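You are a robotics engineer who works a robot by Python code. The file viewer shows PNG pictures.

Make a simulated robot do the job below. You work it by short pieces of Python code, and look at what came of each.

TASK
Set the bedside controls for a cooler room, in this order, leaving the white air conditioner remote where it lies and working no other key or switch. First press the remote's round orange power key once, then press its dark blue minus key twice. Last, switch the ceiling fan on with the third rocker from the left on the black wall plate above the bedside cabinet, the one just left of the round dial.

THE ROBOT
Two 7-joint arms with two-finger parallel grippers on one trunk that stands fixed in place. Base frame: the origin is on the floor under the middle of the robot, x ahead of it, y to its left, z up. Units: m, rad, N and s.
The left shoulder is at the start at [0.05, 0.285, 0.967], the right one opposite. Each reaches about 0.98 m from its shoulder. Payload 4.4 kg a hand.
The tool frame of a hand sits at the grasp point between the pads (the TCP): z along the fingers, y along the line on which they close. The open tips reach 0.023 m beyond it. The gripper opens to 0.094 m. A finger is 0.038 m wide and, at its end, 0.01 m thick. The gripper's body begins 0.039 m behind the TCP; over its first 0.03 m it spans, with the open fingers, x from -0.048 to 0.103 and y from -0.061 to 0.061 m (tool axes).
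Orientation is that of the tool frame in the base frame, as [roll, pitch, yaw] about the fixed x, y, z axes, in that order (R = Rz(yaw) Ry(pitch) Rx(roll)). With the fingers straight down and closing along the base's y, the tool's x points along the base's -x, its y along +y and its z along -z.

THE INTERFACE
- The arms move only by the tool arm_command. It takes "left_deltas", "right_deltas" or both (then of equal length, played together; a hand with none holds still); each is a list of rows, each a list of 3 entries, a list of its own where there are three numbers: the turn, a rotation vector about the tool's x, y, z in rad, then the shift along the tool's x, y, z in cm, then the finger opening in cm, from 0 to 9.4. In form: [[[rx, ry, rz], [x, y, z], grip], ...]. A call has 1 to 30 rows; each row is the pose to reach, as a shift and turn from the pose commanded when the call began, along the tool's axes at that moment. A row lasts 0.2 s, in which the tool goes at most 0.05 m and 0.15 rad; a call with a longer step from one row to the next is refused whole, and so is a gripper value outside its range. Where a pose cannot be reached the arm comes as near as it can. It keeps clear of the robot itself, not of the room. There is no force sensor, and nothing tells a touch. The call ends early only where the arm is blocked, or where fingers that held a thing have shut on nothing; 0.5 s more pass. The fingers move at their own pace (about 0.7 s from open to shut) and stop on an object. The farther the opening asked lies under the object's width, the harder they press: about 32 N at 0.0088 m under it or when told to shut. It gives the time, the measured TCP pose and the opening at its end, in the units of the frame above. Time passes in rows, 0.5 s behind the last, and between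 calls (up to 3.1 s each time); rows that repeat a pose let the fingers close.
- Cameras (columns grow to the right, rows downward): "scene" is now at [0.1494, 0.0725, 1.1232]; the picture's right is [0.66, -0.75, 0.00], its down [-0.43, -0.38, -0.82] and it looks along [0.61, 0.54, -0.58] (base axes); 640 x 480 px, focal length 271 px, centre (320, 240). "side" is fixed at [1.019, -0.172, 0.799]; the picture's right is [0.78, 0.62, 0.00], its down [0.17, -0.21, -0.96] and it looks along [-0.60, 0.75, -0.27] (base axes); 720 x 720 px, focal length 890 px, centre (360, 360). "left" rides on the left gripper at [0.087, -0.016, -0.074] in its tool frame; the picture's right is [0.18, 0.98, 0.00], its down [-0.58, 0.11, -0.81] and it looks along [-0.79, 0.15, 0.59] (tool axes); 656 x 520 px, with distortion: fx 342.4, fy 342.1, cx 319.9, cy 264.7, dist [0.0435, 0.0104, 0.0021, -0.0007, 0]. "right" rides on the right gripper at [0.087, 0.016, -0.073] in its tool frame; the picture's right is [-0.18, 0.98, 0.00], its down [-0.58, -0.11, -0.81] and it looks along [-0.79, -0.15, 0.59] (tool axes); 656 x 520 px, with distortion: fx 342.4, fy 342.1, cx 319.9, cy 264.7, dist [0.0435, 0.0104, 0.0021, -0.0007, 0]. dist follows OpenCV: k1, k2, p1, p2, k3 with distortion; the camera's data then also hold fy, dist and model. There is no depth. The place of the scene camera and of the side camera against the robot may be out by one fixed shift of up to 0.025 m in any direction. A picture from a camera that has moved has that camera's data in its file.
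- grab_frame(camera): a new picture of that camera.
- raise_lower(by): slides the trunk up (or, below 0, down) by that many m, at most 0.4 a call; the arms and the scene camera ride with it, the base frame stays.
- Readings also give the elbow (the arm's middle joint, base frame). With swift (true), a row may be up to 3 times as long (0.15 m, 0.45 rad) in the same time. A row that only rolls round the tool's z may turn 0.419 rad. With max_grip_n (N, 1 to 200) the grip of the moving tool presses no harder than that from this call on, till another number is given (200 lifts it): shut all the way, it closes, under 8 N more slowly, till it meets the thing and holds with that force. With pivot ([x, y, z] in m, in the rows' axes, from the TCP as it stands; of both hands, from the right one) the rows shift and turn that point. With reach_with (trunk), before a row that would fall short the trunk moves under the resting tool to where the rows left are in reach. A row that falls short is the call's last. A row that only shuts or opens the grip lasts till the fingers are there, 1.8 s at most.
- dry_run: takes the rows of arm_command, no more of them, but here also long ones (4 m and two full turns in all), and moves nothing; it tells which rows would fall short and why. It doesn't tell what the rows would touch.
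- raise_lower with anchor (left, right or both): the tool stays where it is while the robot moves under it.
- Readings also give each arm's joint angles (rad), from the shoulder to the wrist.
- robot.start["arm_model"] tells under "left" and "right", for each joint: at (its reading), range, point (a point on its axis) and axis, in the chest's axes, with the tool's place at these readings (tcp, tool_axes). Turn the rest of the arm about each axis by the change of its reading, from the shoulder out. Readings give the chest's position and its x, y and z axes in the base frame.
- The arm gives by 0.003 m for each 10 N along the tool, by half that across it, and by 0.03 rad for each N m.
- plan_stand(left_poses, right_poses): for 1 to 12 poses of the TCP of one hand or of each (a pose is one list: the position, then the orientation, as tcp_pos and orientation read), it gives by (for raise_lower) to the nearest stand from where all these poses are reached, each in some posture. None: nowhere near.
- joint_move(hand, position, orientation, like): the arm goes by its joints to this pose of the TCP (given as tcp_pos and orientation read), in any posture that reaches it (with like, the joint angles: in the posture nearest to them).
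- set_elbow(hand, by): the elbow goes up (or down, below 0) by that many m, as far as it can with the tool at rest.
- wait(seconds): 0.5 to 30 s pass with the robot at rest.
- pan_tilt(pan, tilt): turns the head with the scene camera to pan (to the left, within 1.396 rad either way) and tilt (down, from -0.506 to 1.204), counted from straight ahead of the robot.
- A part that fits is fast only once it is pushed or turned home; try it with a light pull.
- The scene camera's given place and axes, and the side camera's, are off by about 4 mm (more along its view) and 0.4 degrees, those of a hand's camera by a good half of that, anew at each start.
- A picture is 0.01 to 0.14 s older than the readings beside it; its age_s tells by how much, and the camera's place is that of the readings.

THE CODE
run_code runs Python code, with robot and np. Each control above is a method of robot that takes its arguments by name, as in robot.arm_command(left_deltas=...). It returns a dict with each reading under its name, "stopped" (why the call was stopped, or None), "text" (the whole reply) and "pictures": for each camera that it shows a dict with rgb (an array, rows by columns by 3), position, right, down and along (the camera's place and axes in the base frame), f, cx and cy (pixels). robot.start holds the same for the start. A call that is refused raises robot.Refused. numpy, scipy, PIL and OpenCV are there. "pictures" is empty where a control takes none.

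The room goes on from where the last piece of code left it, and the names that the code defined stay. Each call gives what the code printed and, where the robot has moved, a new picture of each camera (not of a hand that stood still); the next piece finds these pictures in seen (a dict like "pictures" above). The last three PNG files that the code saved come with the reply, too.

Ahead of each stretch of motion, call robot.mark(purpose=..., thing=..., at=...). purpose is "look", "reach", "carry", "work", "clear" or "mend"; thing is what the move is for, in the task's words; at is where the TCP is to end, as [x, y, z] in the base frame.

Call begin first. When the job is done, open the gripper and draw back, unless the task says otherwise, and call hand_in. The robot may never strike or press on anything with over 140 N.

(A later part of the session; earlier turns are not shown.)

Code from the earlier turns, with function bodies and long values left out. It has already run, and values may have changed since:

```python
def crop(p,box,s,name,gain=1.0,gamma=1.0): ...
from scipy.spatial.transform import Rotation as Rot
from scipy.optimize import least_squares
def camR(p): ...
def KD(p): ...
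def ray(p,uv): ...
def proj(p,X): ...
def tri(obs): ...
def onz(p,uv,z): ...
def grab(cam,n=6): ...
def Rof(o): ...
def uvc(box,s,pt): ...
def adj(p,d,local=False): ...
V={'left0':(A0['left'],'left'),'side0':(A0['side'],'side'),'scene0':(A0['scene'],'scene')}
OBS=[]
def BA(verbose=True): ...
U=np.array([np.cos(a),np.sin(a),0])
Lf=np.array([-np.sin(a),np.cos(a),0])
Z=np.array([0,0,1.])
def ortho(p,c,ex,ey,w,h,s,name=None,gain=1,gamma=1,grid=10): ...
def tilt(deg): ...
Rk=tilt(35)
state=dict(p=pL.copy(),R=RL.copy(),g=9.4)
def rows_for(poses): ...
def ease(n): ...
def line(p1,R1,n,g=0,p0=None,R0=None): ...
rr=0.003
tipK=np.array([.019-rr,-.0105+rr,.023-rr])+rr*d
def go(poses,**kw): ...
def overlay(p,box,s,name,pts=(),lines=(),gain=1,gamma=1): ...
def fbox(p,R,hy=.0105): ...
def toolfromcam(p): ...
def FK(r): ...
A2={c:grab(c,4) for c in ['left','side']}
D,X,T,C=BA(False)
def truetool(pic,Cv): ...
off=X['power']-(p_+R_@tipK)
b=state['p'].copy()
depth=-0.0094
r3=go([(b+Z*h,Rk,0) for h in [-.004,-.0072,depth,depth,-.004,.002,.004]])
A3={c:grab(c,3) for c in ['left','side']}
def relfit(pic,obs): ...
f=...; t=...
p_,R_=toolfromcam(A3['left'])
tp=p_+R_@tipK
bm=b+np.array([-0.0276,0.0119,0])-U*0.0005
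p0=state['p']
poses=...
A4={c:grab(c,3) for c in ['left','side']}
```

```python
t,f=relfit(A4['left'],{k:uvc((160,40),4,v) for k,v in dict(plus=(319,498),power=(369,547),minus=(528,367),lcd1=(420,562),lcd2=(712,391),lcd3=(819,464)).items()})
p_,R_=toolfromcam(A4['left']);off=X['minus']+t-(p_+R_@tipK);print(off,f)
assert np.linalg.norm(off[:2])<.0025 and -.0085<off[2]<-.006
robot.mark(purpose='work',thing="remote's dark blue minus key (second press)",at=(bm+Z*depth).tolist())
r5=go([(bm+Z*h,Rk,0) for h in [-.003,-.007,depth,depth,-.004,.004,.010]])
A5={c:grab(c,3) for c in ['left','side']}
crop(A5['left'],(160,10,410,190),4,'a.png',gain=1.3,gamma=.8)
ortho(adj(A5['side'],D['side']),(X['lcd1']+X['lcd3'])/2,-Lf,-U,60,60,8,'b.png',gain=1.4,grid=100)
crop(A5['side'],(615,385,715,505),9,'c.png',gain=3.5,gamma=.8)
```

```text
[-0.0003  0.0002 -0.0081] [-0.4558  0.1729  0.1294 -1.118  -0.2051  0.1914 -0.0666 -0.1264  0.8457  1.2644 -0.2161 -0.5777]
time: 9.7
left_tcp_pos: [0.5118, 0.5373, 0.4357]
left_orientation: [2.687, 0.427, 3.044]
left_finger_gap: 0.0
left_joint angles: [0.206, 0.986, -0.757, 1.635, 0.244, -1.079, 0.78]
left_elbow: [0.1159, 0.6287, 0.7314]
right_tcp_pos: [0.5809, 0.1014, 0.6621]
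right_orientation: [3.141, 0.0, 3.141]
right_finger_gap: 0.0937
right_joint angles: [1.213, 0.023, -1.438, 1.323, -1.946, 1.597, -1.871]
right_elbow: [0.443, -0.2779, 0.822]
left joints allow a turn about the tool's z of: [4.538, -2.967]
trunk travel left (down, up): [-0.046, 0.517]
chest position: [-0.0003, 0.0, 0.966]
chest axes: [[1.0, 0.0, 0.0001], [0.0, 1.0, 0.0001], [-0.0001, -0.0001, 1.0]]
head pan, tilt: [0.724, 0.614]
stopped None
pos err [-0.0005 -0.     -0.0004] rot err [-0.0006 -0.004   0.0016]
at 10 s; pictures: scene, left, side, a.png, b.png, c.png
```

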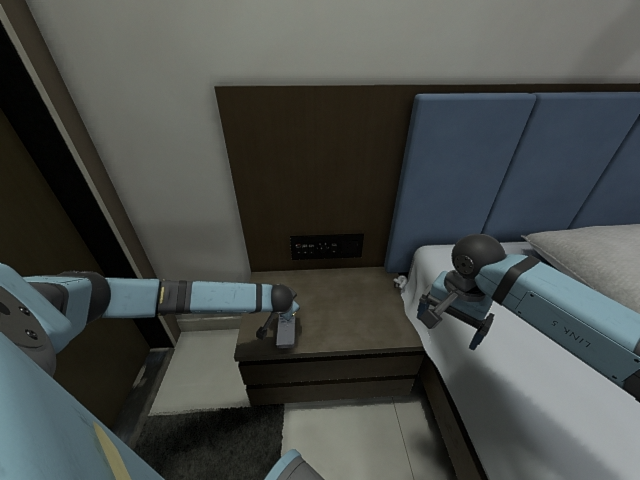

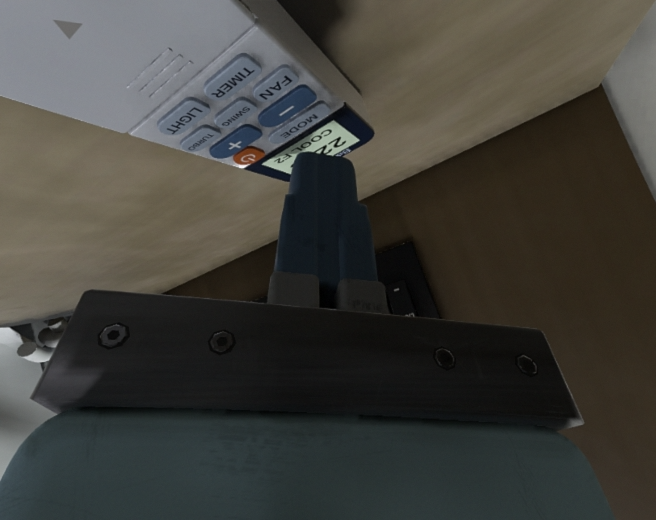

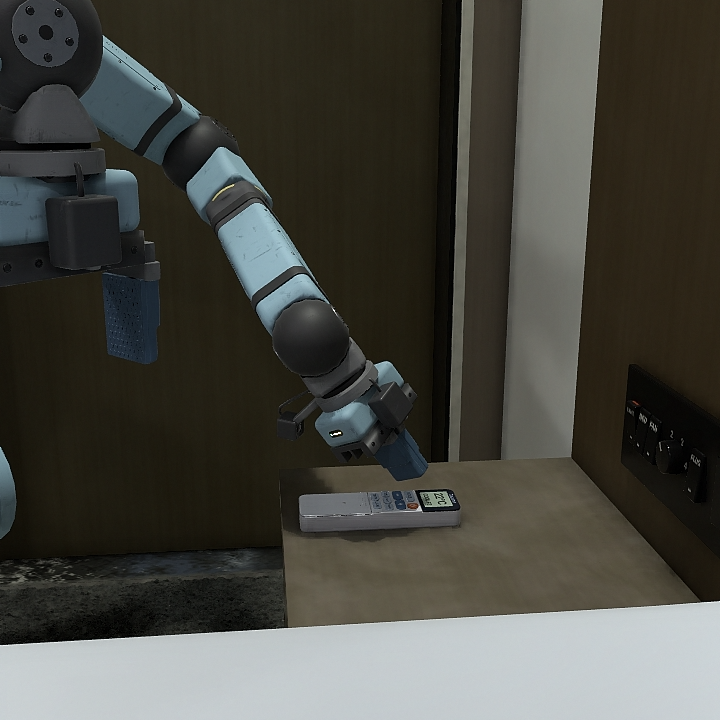

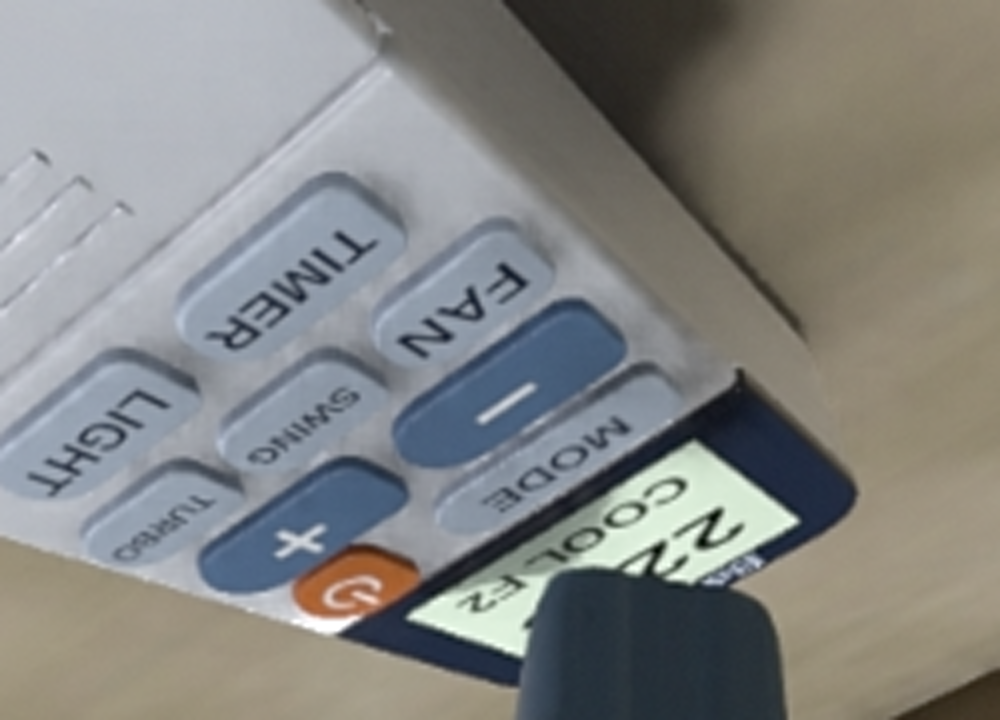

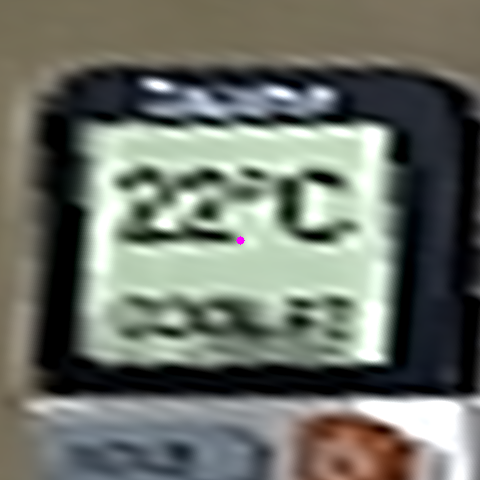

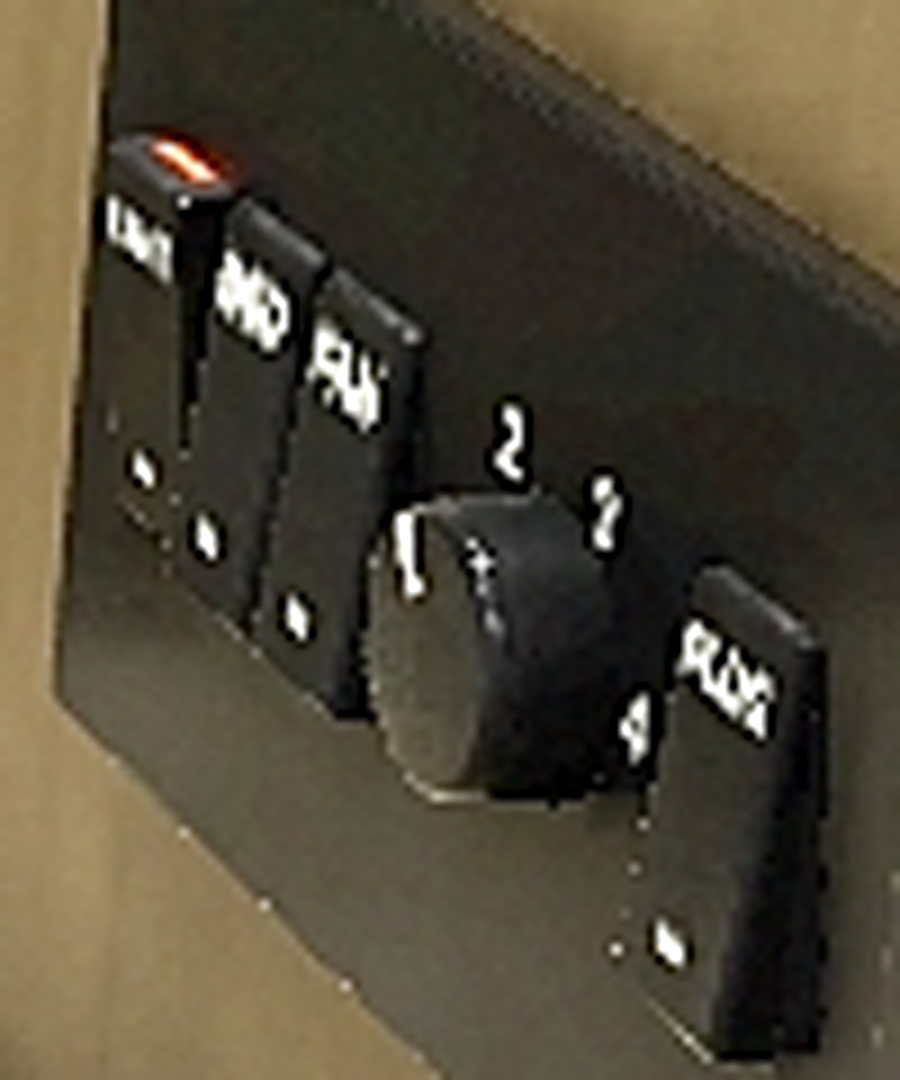

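```python
w=X['bed']-X['plug'];w[2]=0;w/=np.linalg.norm(w);N=np.array([w[1],-w[0],0]);print(N)
for k in ['light','bed','fan','plug','red']:print(k,X[k],(X[k]-X['fan'])@N,(X[k]-X['fan'])@w)
Rw=tilt(55);nt=Rw.T@N
tipW=np.array([-.019+rr,.0105-rr,.023-rr])+rr*nt;print(nt,tipW)
pre=X['fan']-N*0.022-Rw@tipW;print(pre)
p0=state['p'];n=10
ss=ease(n);rv=Rot.from_matrix(Rk.T@Rw).as_rotvec()
c1=p0+Z*.05+N*.03;c2=pre-N*.07+Z*.004
poses=[((1-s)**3*p0+3*(1-s)**2*s*c1+3*(1-s)*s*s*c2+s**3*pre,Rk@Rot.from_rotvec(rv*s).as_matrix(),0) for s in ss]
body=np.array([[.116,-.034,-.079],[.096,-.03,-.064],[.028,-.061,-.039],[.019,-.0105,.023],[-.048,.061,-.039],[-.048,-.061,-.039]])
q0=p0
for p,R,g in poses:
    B=p+body@R.T;print(p,round(np.linalg.norm(p-q0),3),B[:,2].min().round(3),((B-X['fan'])@N).max().round(3));q0=p
print(robot.dry_run(left_deltas=rows_for(poses+[(pre+N*.03,Rw,0)]))['text'])
ortho(adj(A5['side'],D['side']),X['fan'],-w,-Z,160,110,6,'a.png',gain=3,gamma=.8)
```

```text
[0.7068 0.7075 0.    ]
light [0.7085 0.6651 0.4658] 0.0029021217162560533 0.04764281260578754
bed [0.7236 0.646  0.4669] 6.095721546936958e-05 0.02350076315368656
fan [0.7402 0.6294 0.4668] 0.0 0.0
plug [0.8016 0.5681 0.4669] 6.095721546937258e-05 -0.08679119922472306
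red [0.7101 0.6666 0.5027] 0.0050214005586848645 0.04760027280407604
[-0.4016  0.4097  0.8191] [-0.0172  0.0087  0.0225]
[0.6999 0.5977 0.4646]
[0.5143 0.539  0.4402] 0.005 0.409 -0.184
[0.5218 0.543  0.4496] 0.013 0.419 -0.177
[0.5378 0.5476 0.4599] 0.02 0.429 -0.166
[0.5631 0.552  0.4674] 0.027 0.436 -0.149
[0.5955 0.5569 0.4706] 0.033 0.44 -0.127
[0.6297 0.5637 0.4703] 0.035 0.439 -0.102
[0.66   0.5731 0.4683] 0.032 0.436 -0.078
[0.6824 0.5841 0.4662] 0.025 0.429 -0.057
[0.6956 0.5937 0.465 ] 0.016 0.424 -0.044
[0.6999 0.5977 0.4646] 0.006 0.422 -0.039
every row is in reach
at 10 s; pictures: scene, side, a.png
```

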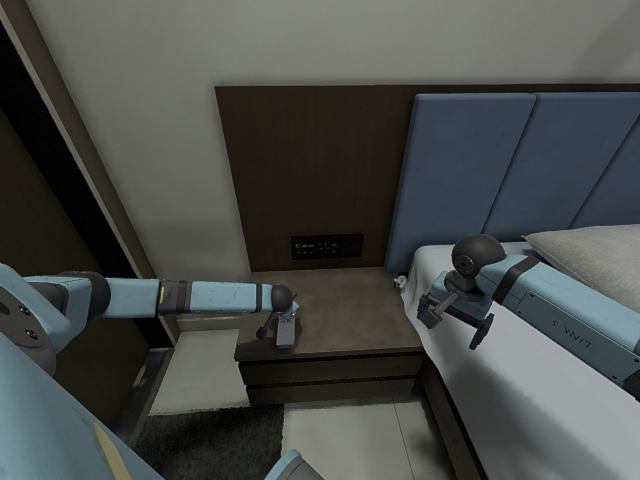

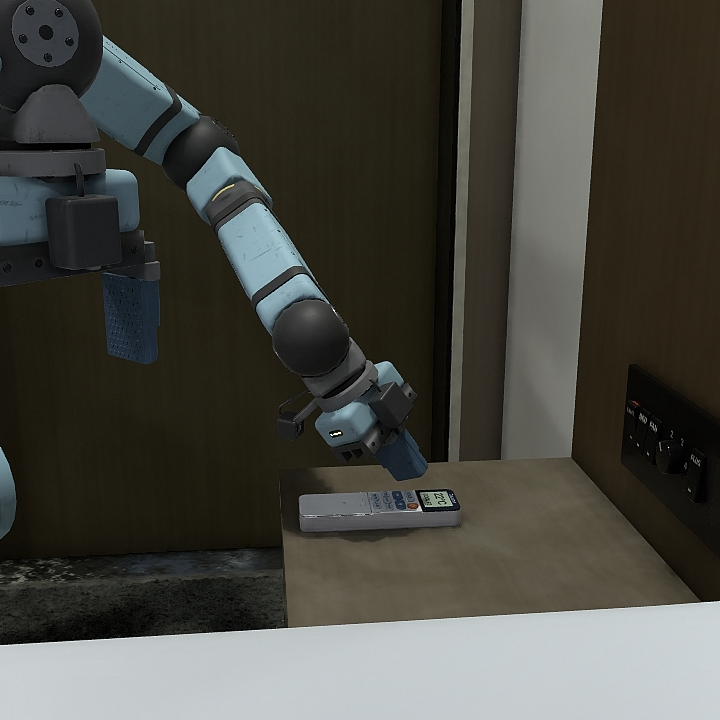

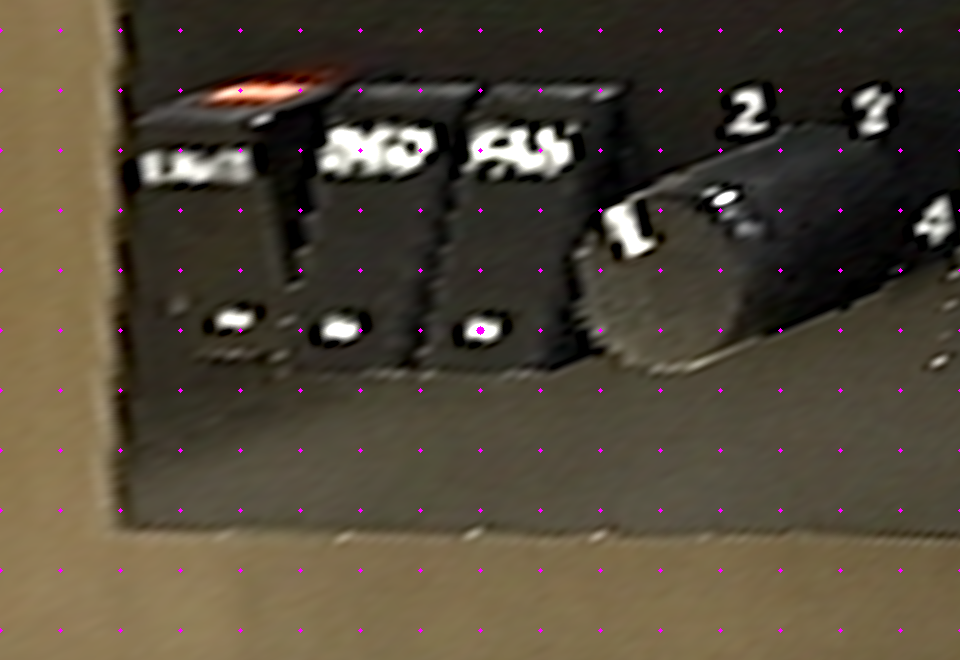

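```python
pre=X['fan']-N*0.015-Rw@tipW
c2=pre-N*.07+Z*.004
poses=[((1-s)**3*p0+3*(1-s)**2*s*c1+3*(1-s)*s*s*c2+s**3*pre,Rk@Rot.from_rotvec(rv*s).as_matrix(),0) for s in ss]
robot.mark(purpose='reach',thing="third rocker from the left (ceiling fan) on the black wall plate",at=pre.tolist())
r6=go(poses)
A6={c:grab(c,4) for c in ['left','side','scene']}
T6c=toolfromcam(A6['left']);print(pre,T6c[0],FK(r6))
cl=adj(A6['left'],D['left'],True);cs=adj(A6['side'],D['side'])
tp=T6c[0]+T6c[1]@tipW
pts=[X[k] for k in ['light','bed','fan','plug','red']]+[tp]
overlay(cl,(160,130,480,320),4,'a.png',pts,fbox(*T6c),gain=2.5,gamma=.8)
overlay(cs,(580,385,715,505),8,'b.png',pts,gain=3,gamma=.8)
```

```text
time: 12.2
left_tcp_pos: [0.7049, 0.6017, 0.4646]
left_orientation: [2.358, 0.626, 2.875]
left_finger_gap: 0.0
left_joint angles: [0.559, 0.71, -0.771, 1.056, -0.094, -0.86, 0.709]
left_elbow: [0.237, 0.5487, 0.696]
right_tcp_pos: [0.5809, 0.1015, 0.6621]
right_orientation: [3.141, 0.0, 3.141]
right_finger_gap: 0.0937
right_joint angles: [1.213, 0.023, -1.44, 1.321, -1.948, 1.595, -1.871]
right_elbow: [0.4456, -0.2742, 0.8203]
left joints allow a turn about the tool's z of: [4.538, -3.316]
trunk travel left (down, up): [-0.046, 0.517]
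chest position: [-0.0003, 0.0004, 0.9677]
chest axes: [[1.0, 0.0, 0.0001], [0.0, 1.0, 0.0], [-0.0001, 0.0, 1.0]]
head pan, tilt: [0.724, 0.614]
stopped None
pos err [ 0.0001 -0.001  -0.    ] rot err [-0.0003  0.0005 -0.0007]
[0.7048 0.6027 0.4646] [0.7045 0.6003 0.465 ] [0.7037 0.6023 0.465 ]
at 12 s; pictures: scene, left, side, a.png, b.png
```

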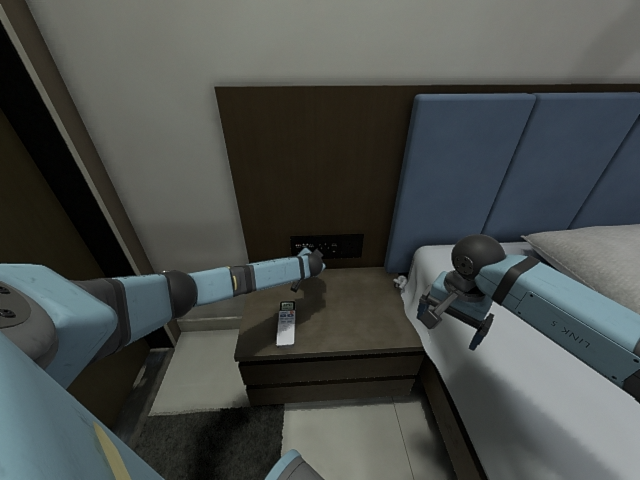

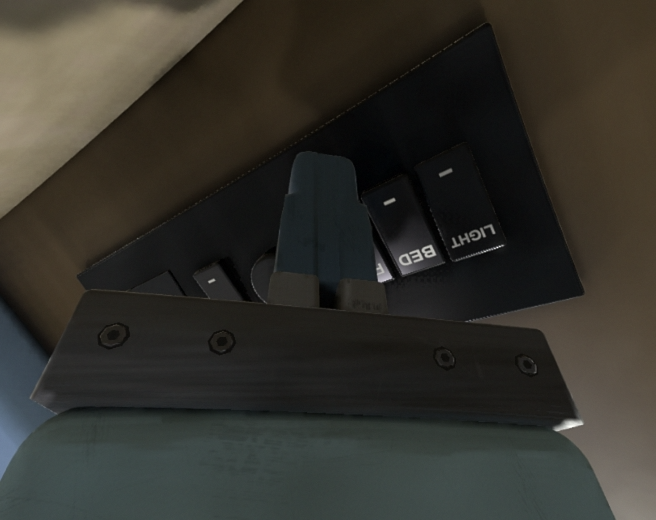

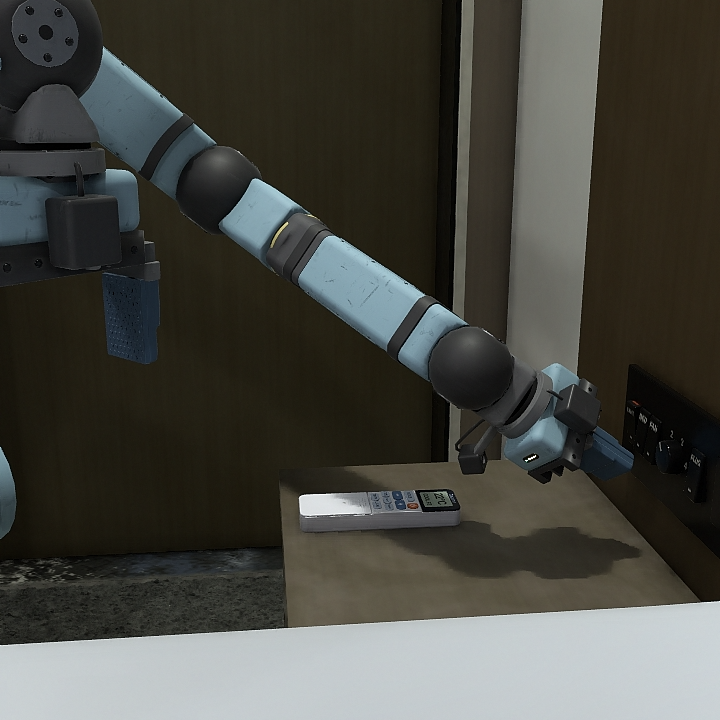

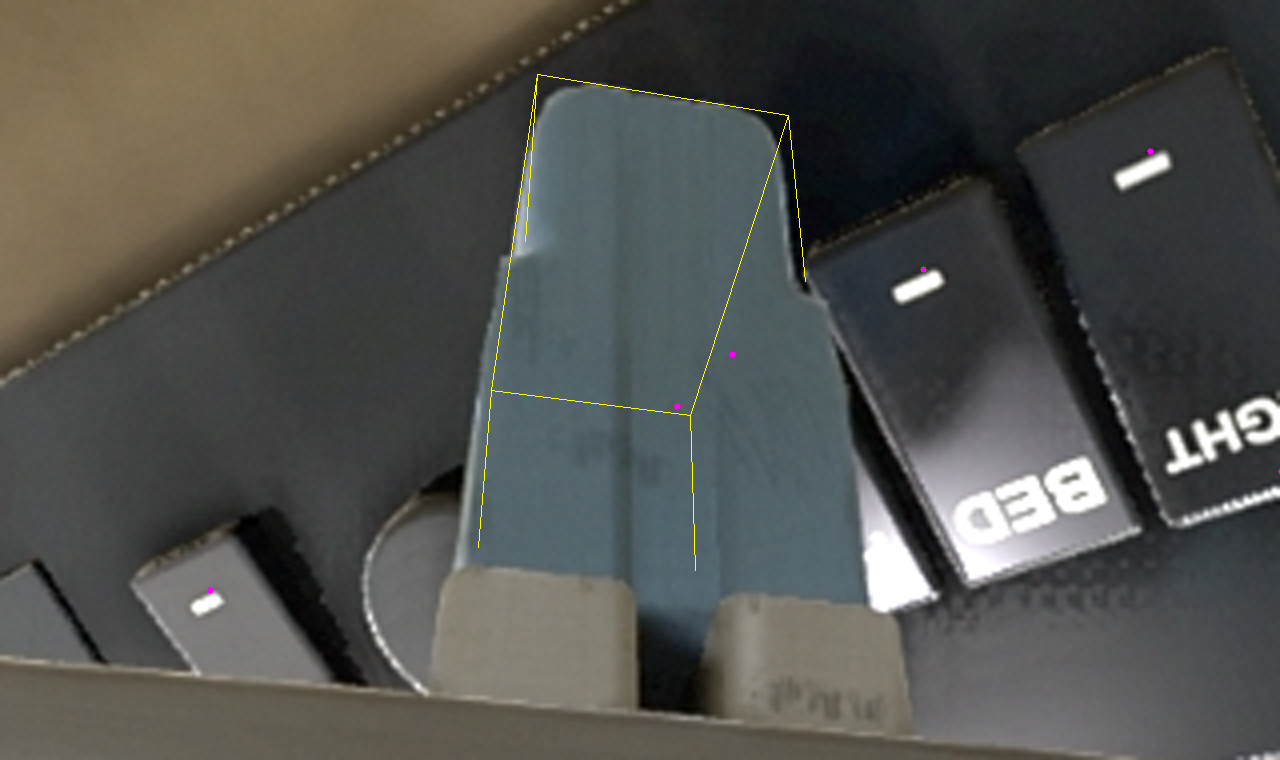

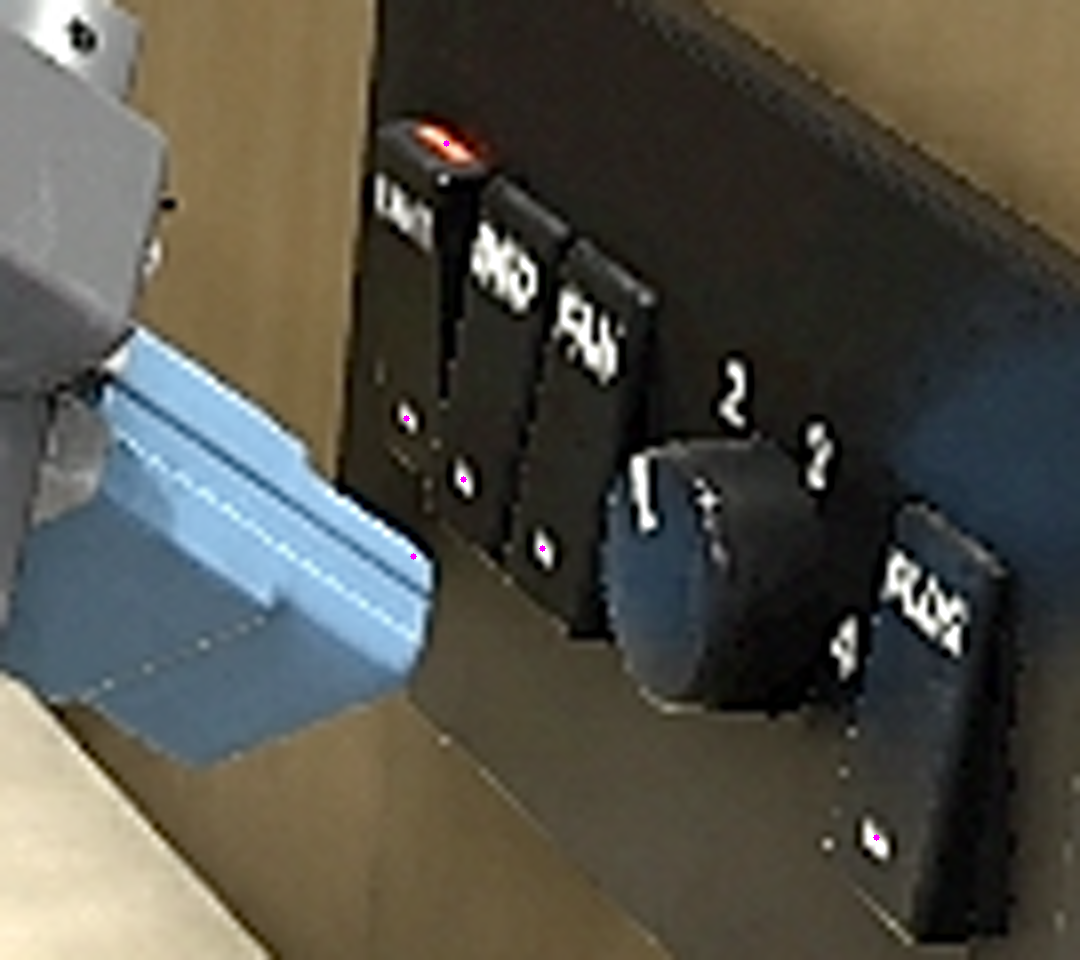

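```python
obs={k:uvc((160,130),4,v) for k,v in dict(light=(1142,171),bed=(918,286),plug=(207,604)).items()}
t,f=relfit(A6['left'],obs);off=X['fan']+t-tp;print(t,f,'gap',off@N,'left',off@w,'up',off[2])
uvs=uvc((580,385),8,(432,570))
s=least_squares(lambda t:np.concatenate([proj(cl,X[k]+t)-uv for k,uv in obs.items()]+[.7*(proj(cs,tp-t)-uvs)]),np.zeros(3),x_scale=.001)
off2=X['fan']+s.x-tp;print(s.x,s.fun,'gap',off2@N,'left',off2@w,'up',off2[2])
overlay(cs,(580,385,715,505),8,'b.png',[X['fan'],tp-s.x,tp-s.x+N*(off2@N)],fbox(T6c[0]-s.x,T6c[1]),gain=3,gamma=.8)
```

```text
[ 0.0005 -0.0012  0.0014] [ 0.1651  0.018  -0.0961  0.2846 -0.1093 -0.4068] gap 0.016382266527831053 left 0.00029242801888368044 up 0.0010909608442495888
[-0.0002 -0.0016  0.0014] [ 0.5757 -0.0818  0.013   0.3332 -0.6758 -0.0843 -1.1503 -0.5908] gap 0.015684076347821284 left 0.00048593382198437393 up 0.0010320955397832288
at 12 s; pictures: b.png
```

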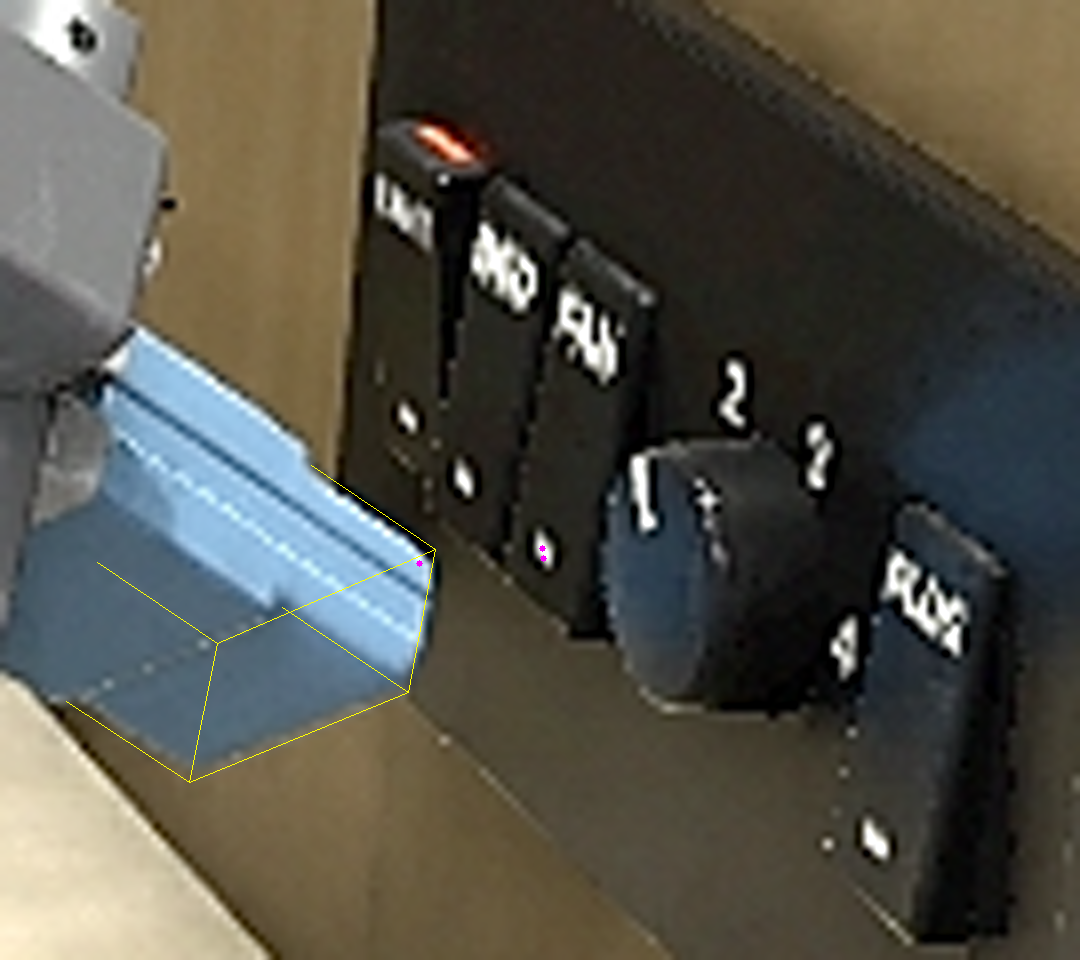

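```python
bw=state['p']+Z*.0014
robot.mark(purpose='work',thing="third rocker from the left (ceiling fan) on the black wall plate",at=(bw+N*.0196).tolist())
r7=go([(bw+N*h,Rw,0) for h in [.005,.011,.0155,.0196,.0196,.012,.002,-.003]])
A7={c:grab(c,3) for c in ['left','side']}
crop(A7['left'],(200,110,540,320),3,'a.png',gain=2.5,gamma=.8)
crop(A7['side'],(580,385,715,505),8,'b.png',gain=3,gamma=.8)
```

```text
time: 14.2
left_tcp_pos: [0.7035, 0.5983, 0.4653]
left_orientation: [2.358, 0.626, 2.875]
left_finger_gap: 0.0
left_joint angles: [0.564, 0.719, -0.791, 1.07, -0.087, -0.869, 0.721]
left_elbow: [0.2368, 0.5511, 0.6983]
right_tcp_pos: [0.5809, 0.1014, 0.662]
right_orientation: [3.141, 0.0, 3.141]
right_finger_gap: 0.0937
right_joint angles: [1.213, 0.023, -1.44, 1.321, -1.948, 1.595, -1.871]
right_elbow: [0.4456, -0.2742, 0.8203]
left joints allow a turn about the tool's z of: [4.538, -3.316]
trunk travel left (down, up): [-0.046, 0.517]
chest position: [-0.0003, 0.0004, 0.9676]
chest axes: [[1.0, 0.0, 0.0], [0.0, 1.0, 0.0], [0.0, 0.0, 1.0]]
head pan, tilt: [0.724, 0.614]
stopped None
pos err [ 0.0008 -0.0022 -0.0007] rot err [-0.0003  0.0005 -0.0007]
at 18 s; pictures: scene, side, a.png, b.png
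```

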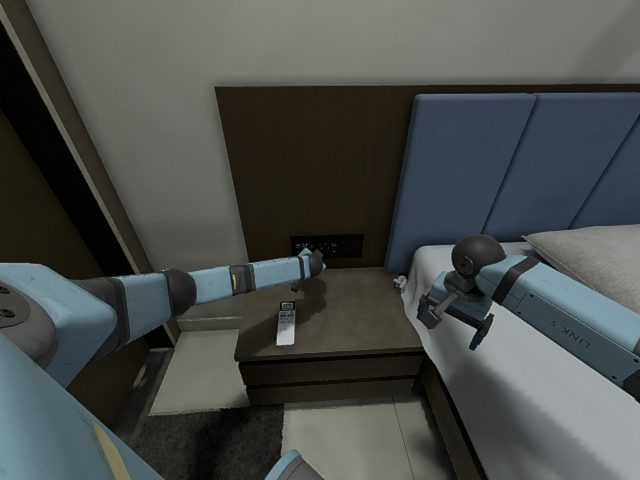

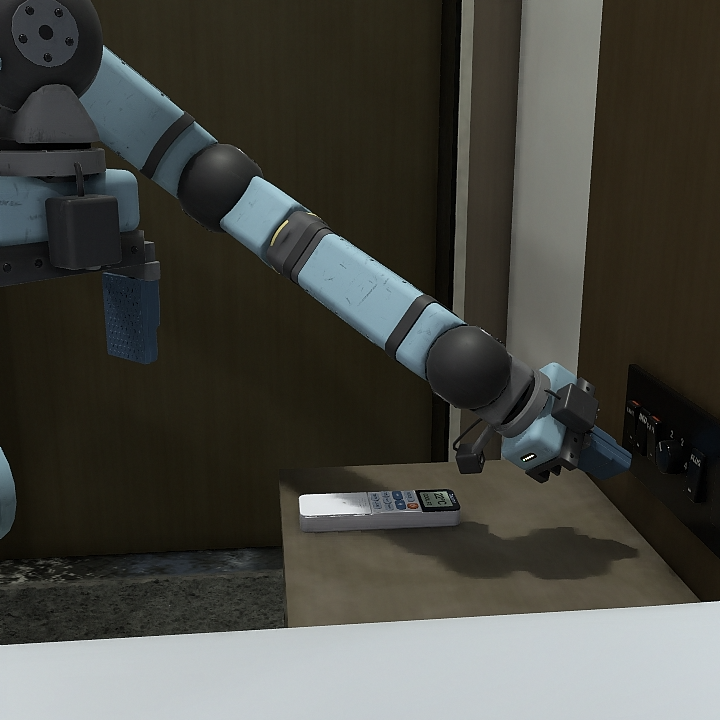

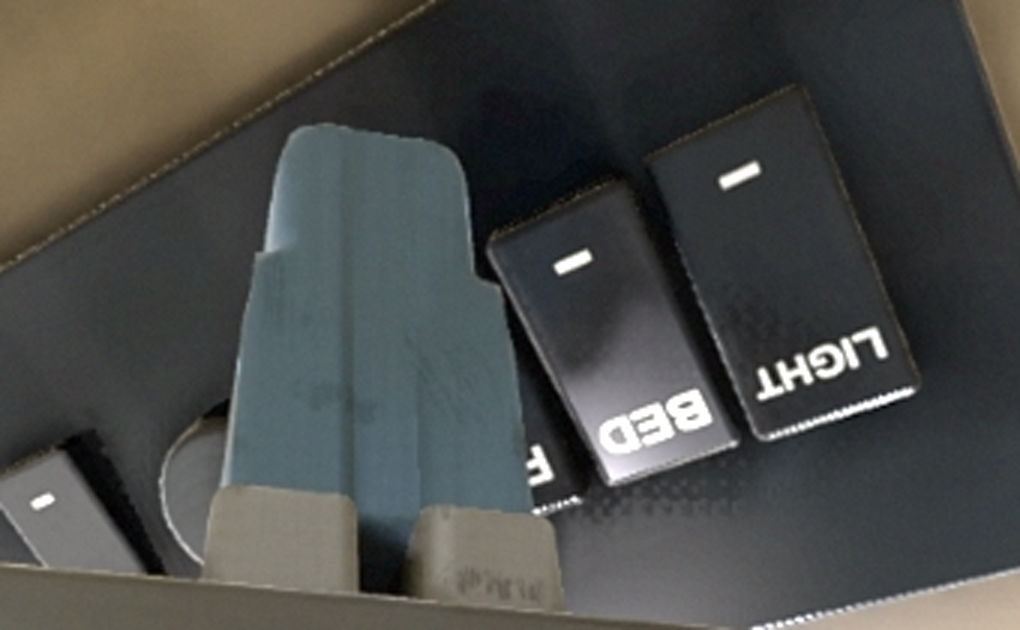

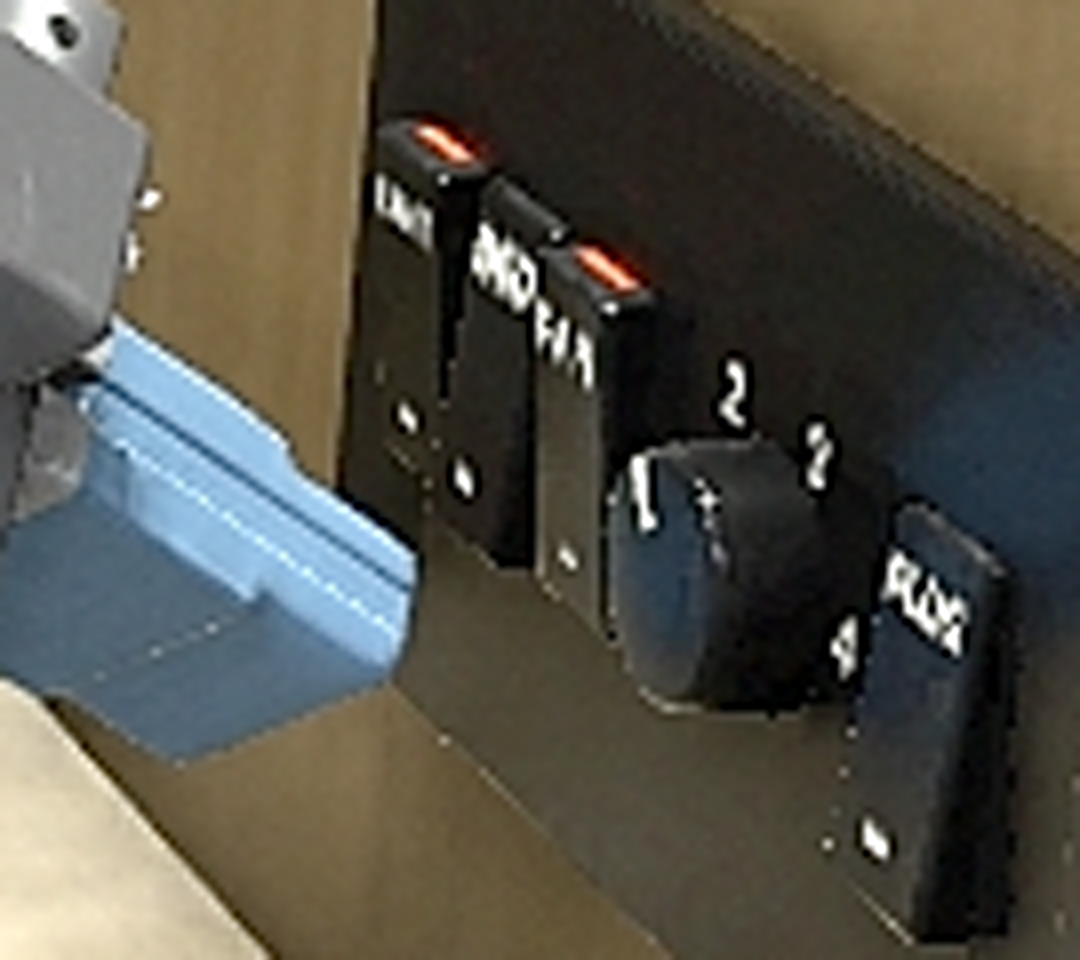

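```python
end=state['p']-N*.13+Z*.12
robot.mark(purpose='clear',thing="black wall plate",at=end.tolist())
poses=[(p,R,g) for (p,R,_),g in zip(line(end,Rw,9),[0,0,1.5,3.5,5.5,7.5,9.4,9.4,9.4])]
r8=go(poses)
A8={c:grab(c,3) for c in ['left','side']}
ortho(adj(A8['side'],D['side']),(X['lcd1']+X['lcd3'])/2,-Lf,-U,60,60,8,'a.png',gain=1.4,grid=100)
crop(A8['side'],(615,385,715,505),7,'b.png',gain=3,gamma=.8)
```

```text
time: 20.9
left_tcp_pos: [0.6092, 0.5066, 0.5871]
left_orientation: [2.362, 0.627, 2.874]
left_finger_gap: 0.0936
left_joint angles: [0.419, 0.923, -0.74, 1.733, -0.007, -1.316, 0.744]
left_elbow: [0.1725, 0.6143, 0.7331]
right_tcp_pos: [0.5809, 0.1015, 0.662]
right_orientation: [3.141, 0.0, 3.141]
right_finger_gap: 0.0937
right_joint angles: [1.213, 0.023, -1.44, 1.321, -1.948, 1.597, -1.871]
right_elbow: [0.4456, -0.2742, 0.8203]
left joints allow a turn about the tool's z of: [4.538, -2.793]
trunk travel left (down, up): [-0.046, 0.517]
chest position: [-0.0003, 0.0004, 0.9672]
chest axes: [[1.0, 0.0, 0.0], [0.0, 1.0, 0.0], [0.0, 0.0, 1.0]]
head pan, tilt: [0.724, 0.614]
stopped None
pos err [-0.0016 -0.002   0.0011] rot err [-0.0037  0.0004 -0.004 ]
at 25 s; pictures: scene, left, side, a.png, b.png
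```

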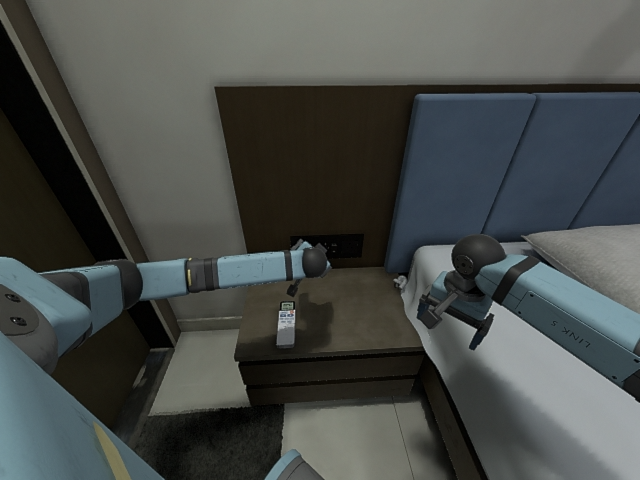

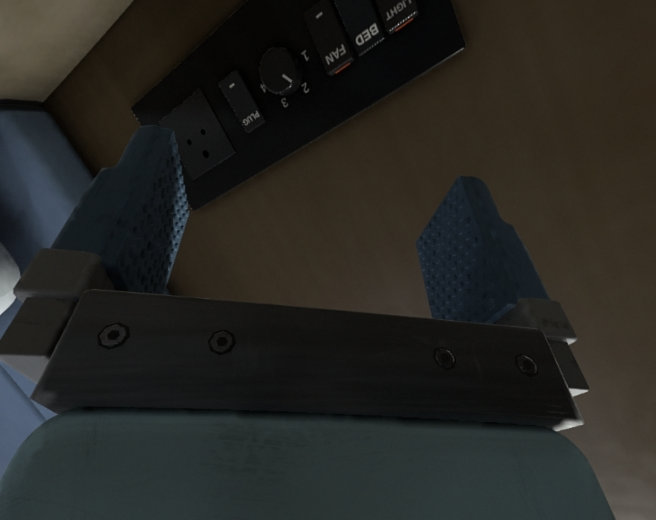

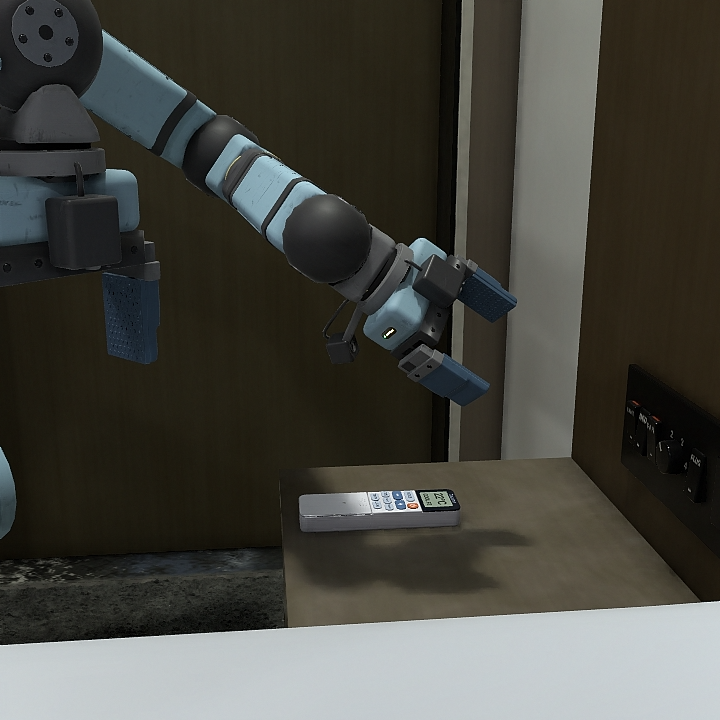

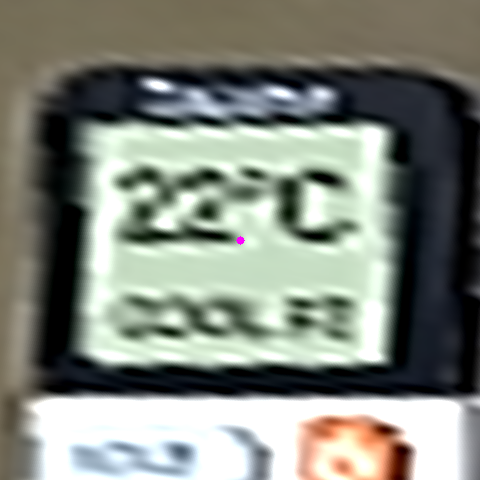

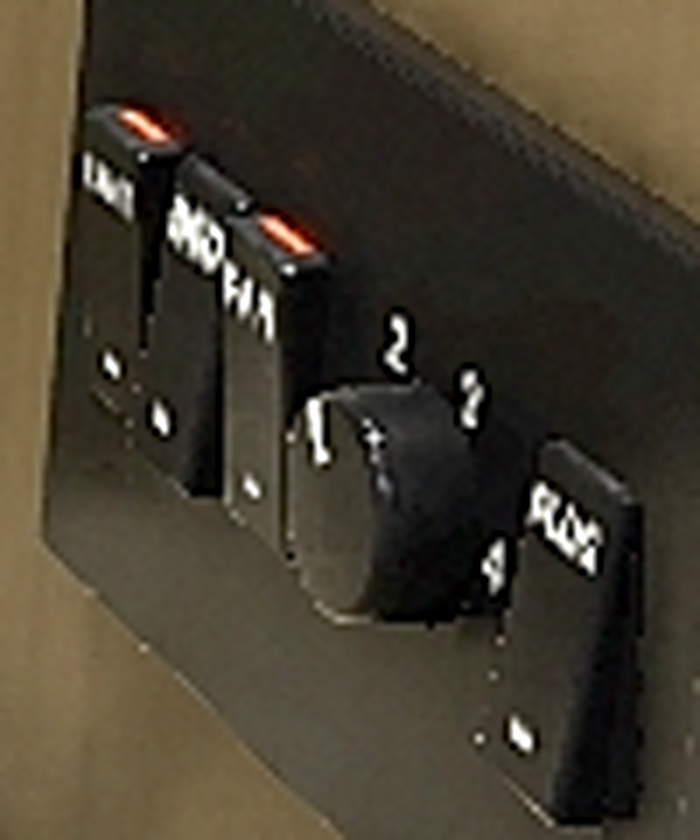

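Request:
hand_in()

```text
Handed in.
```

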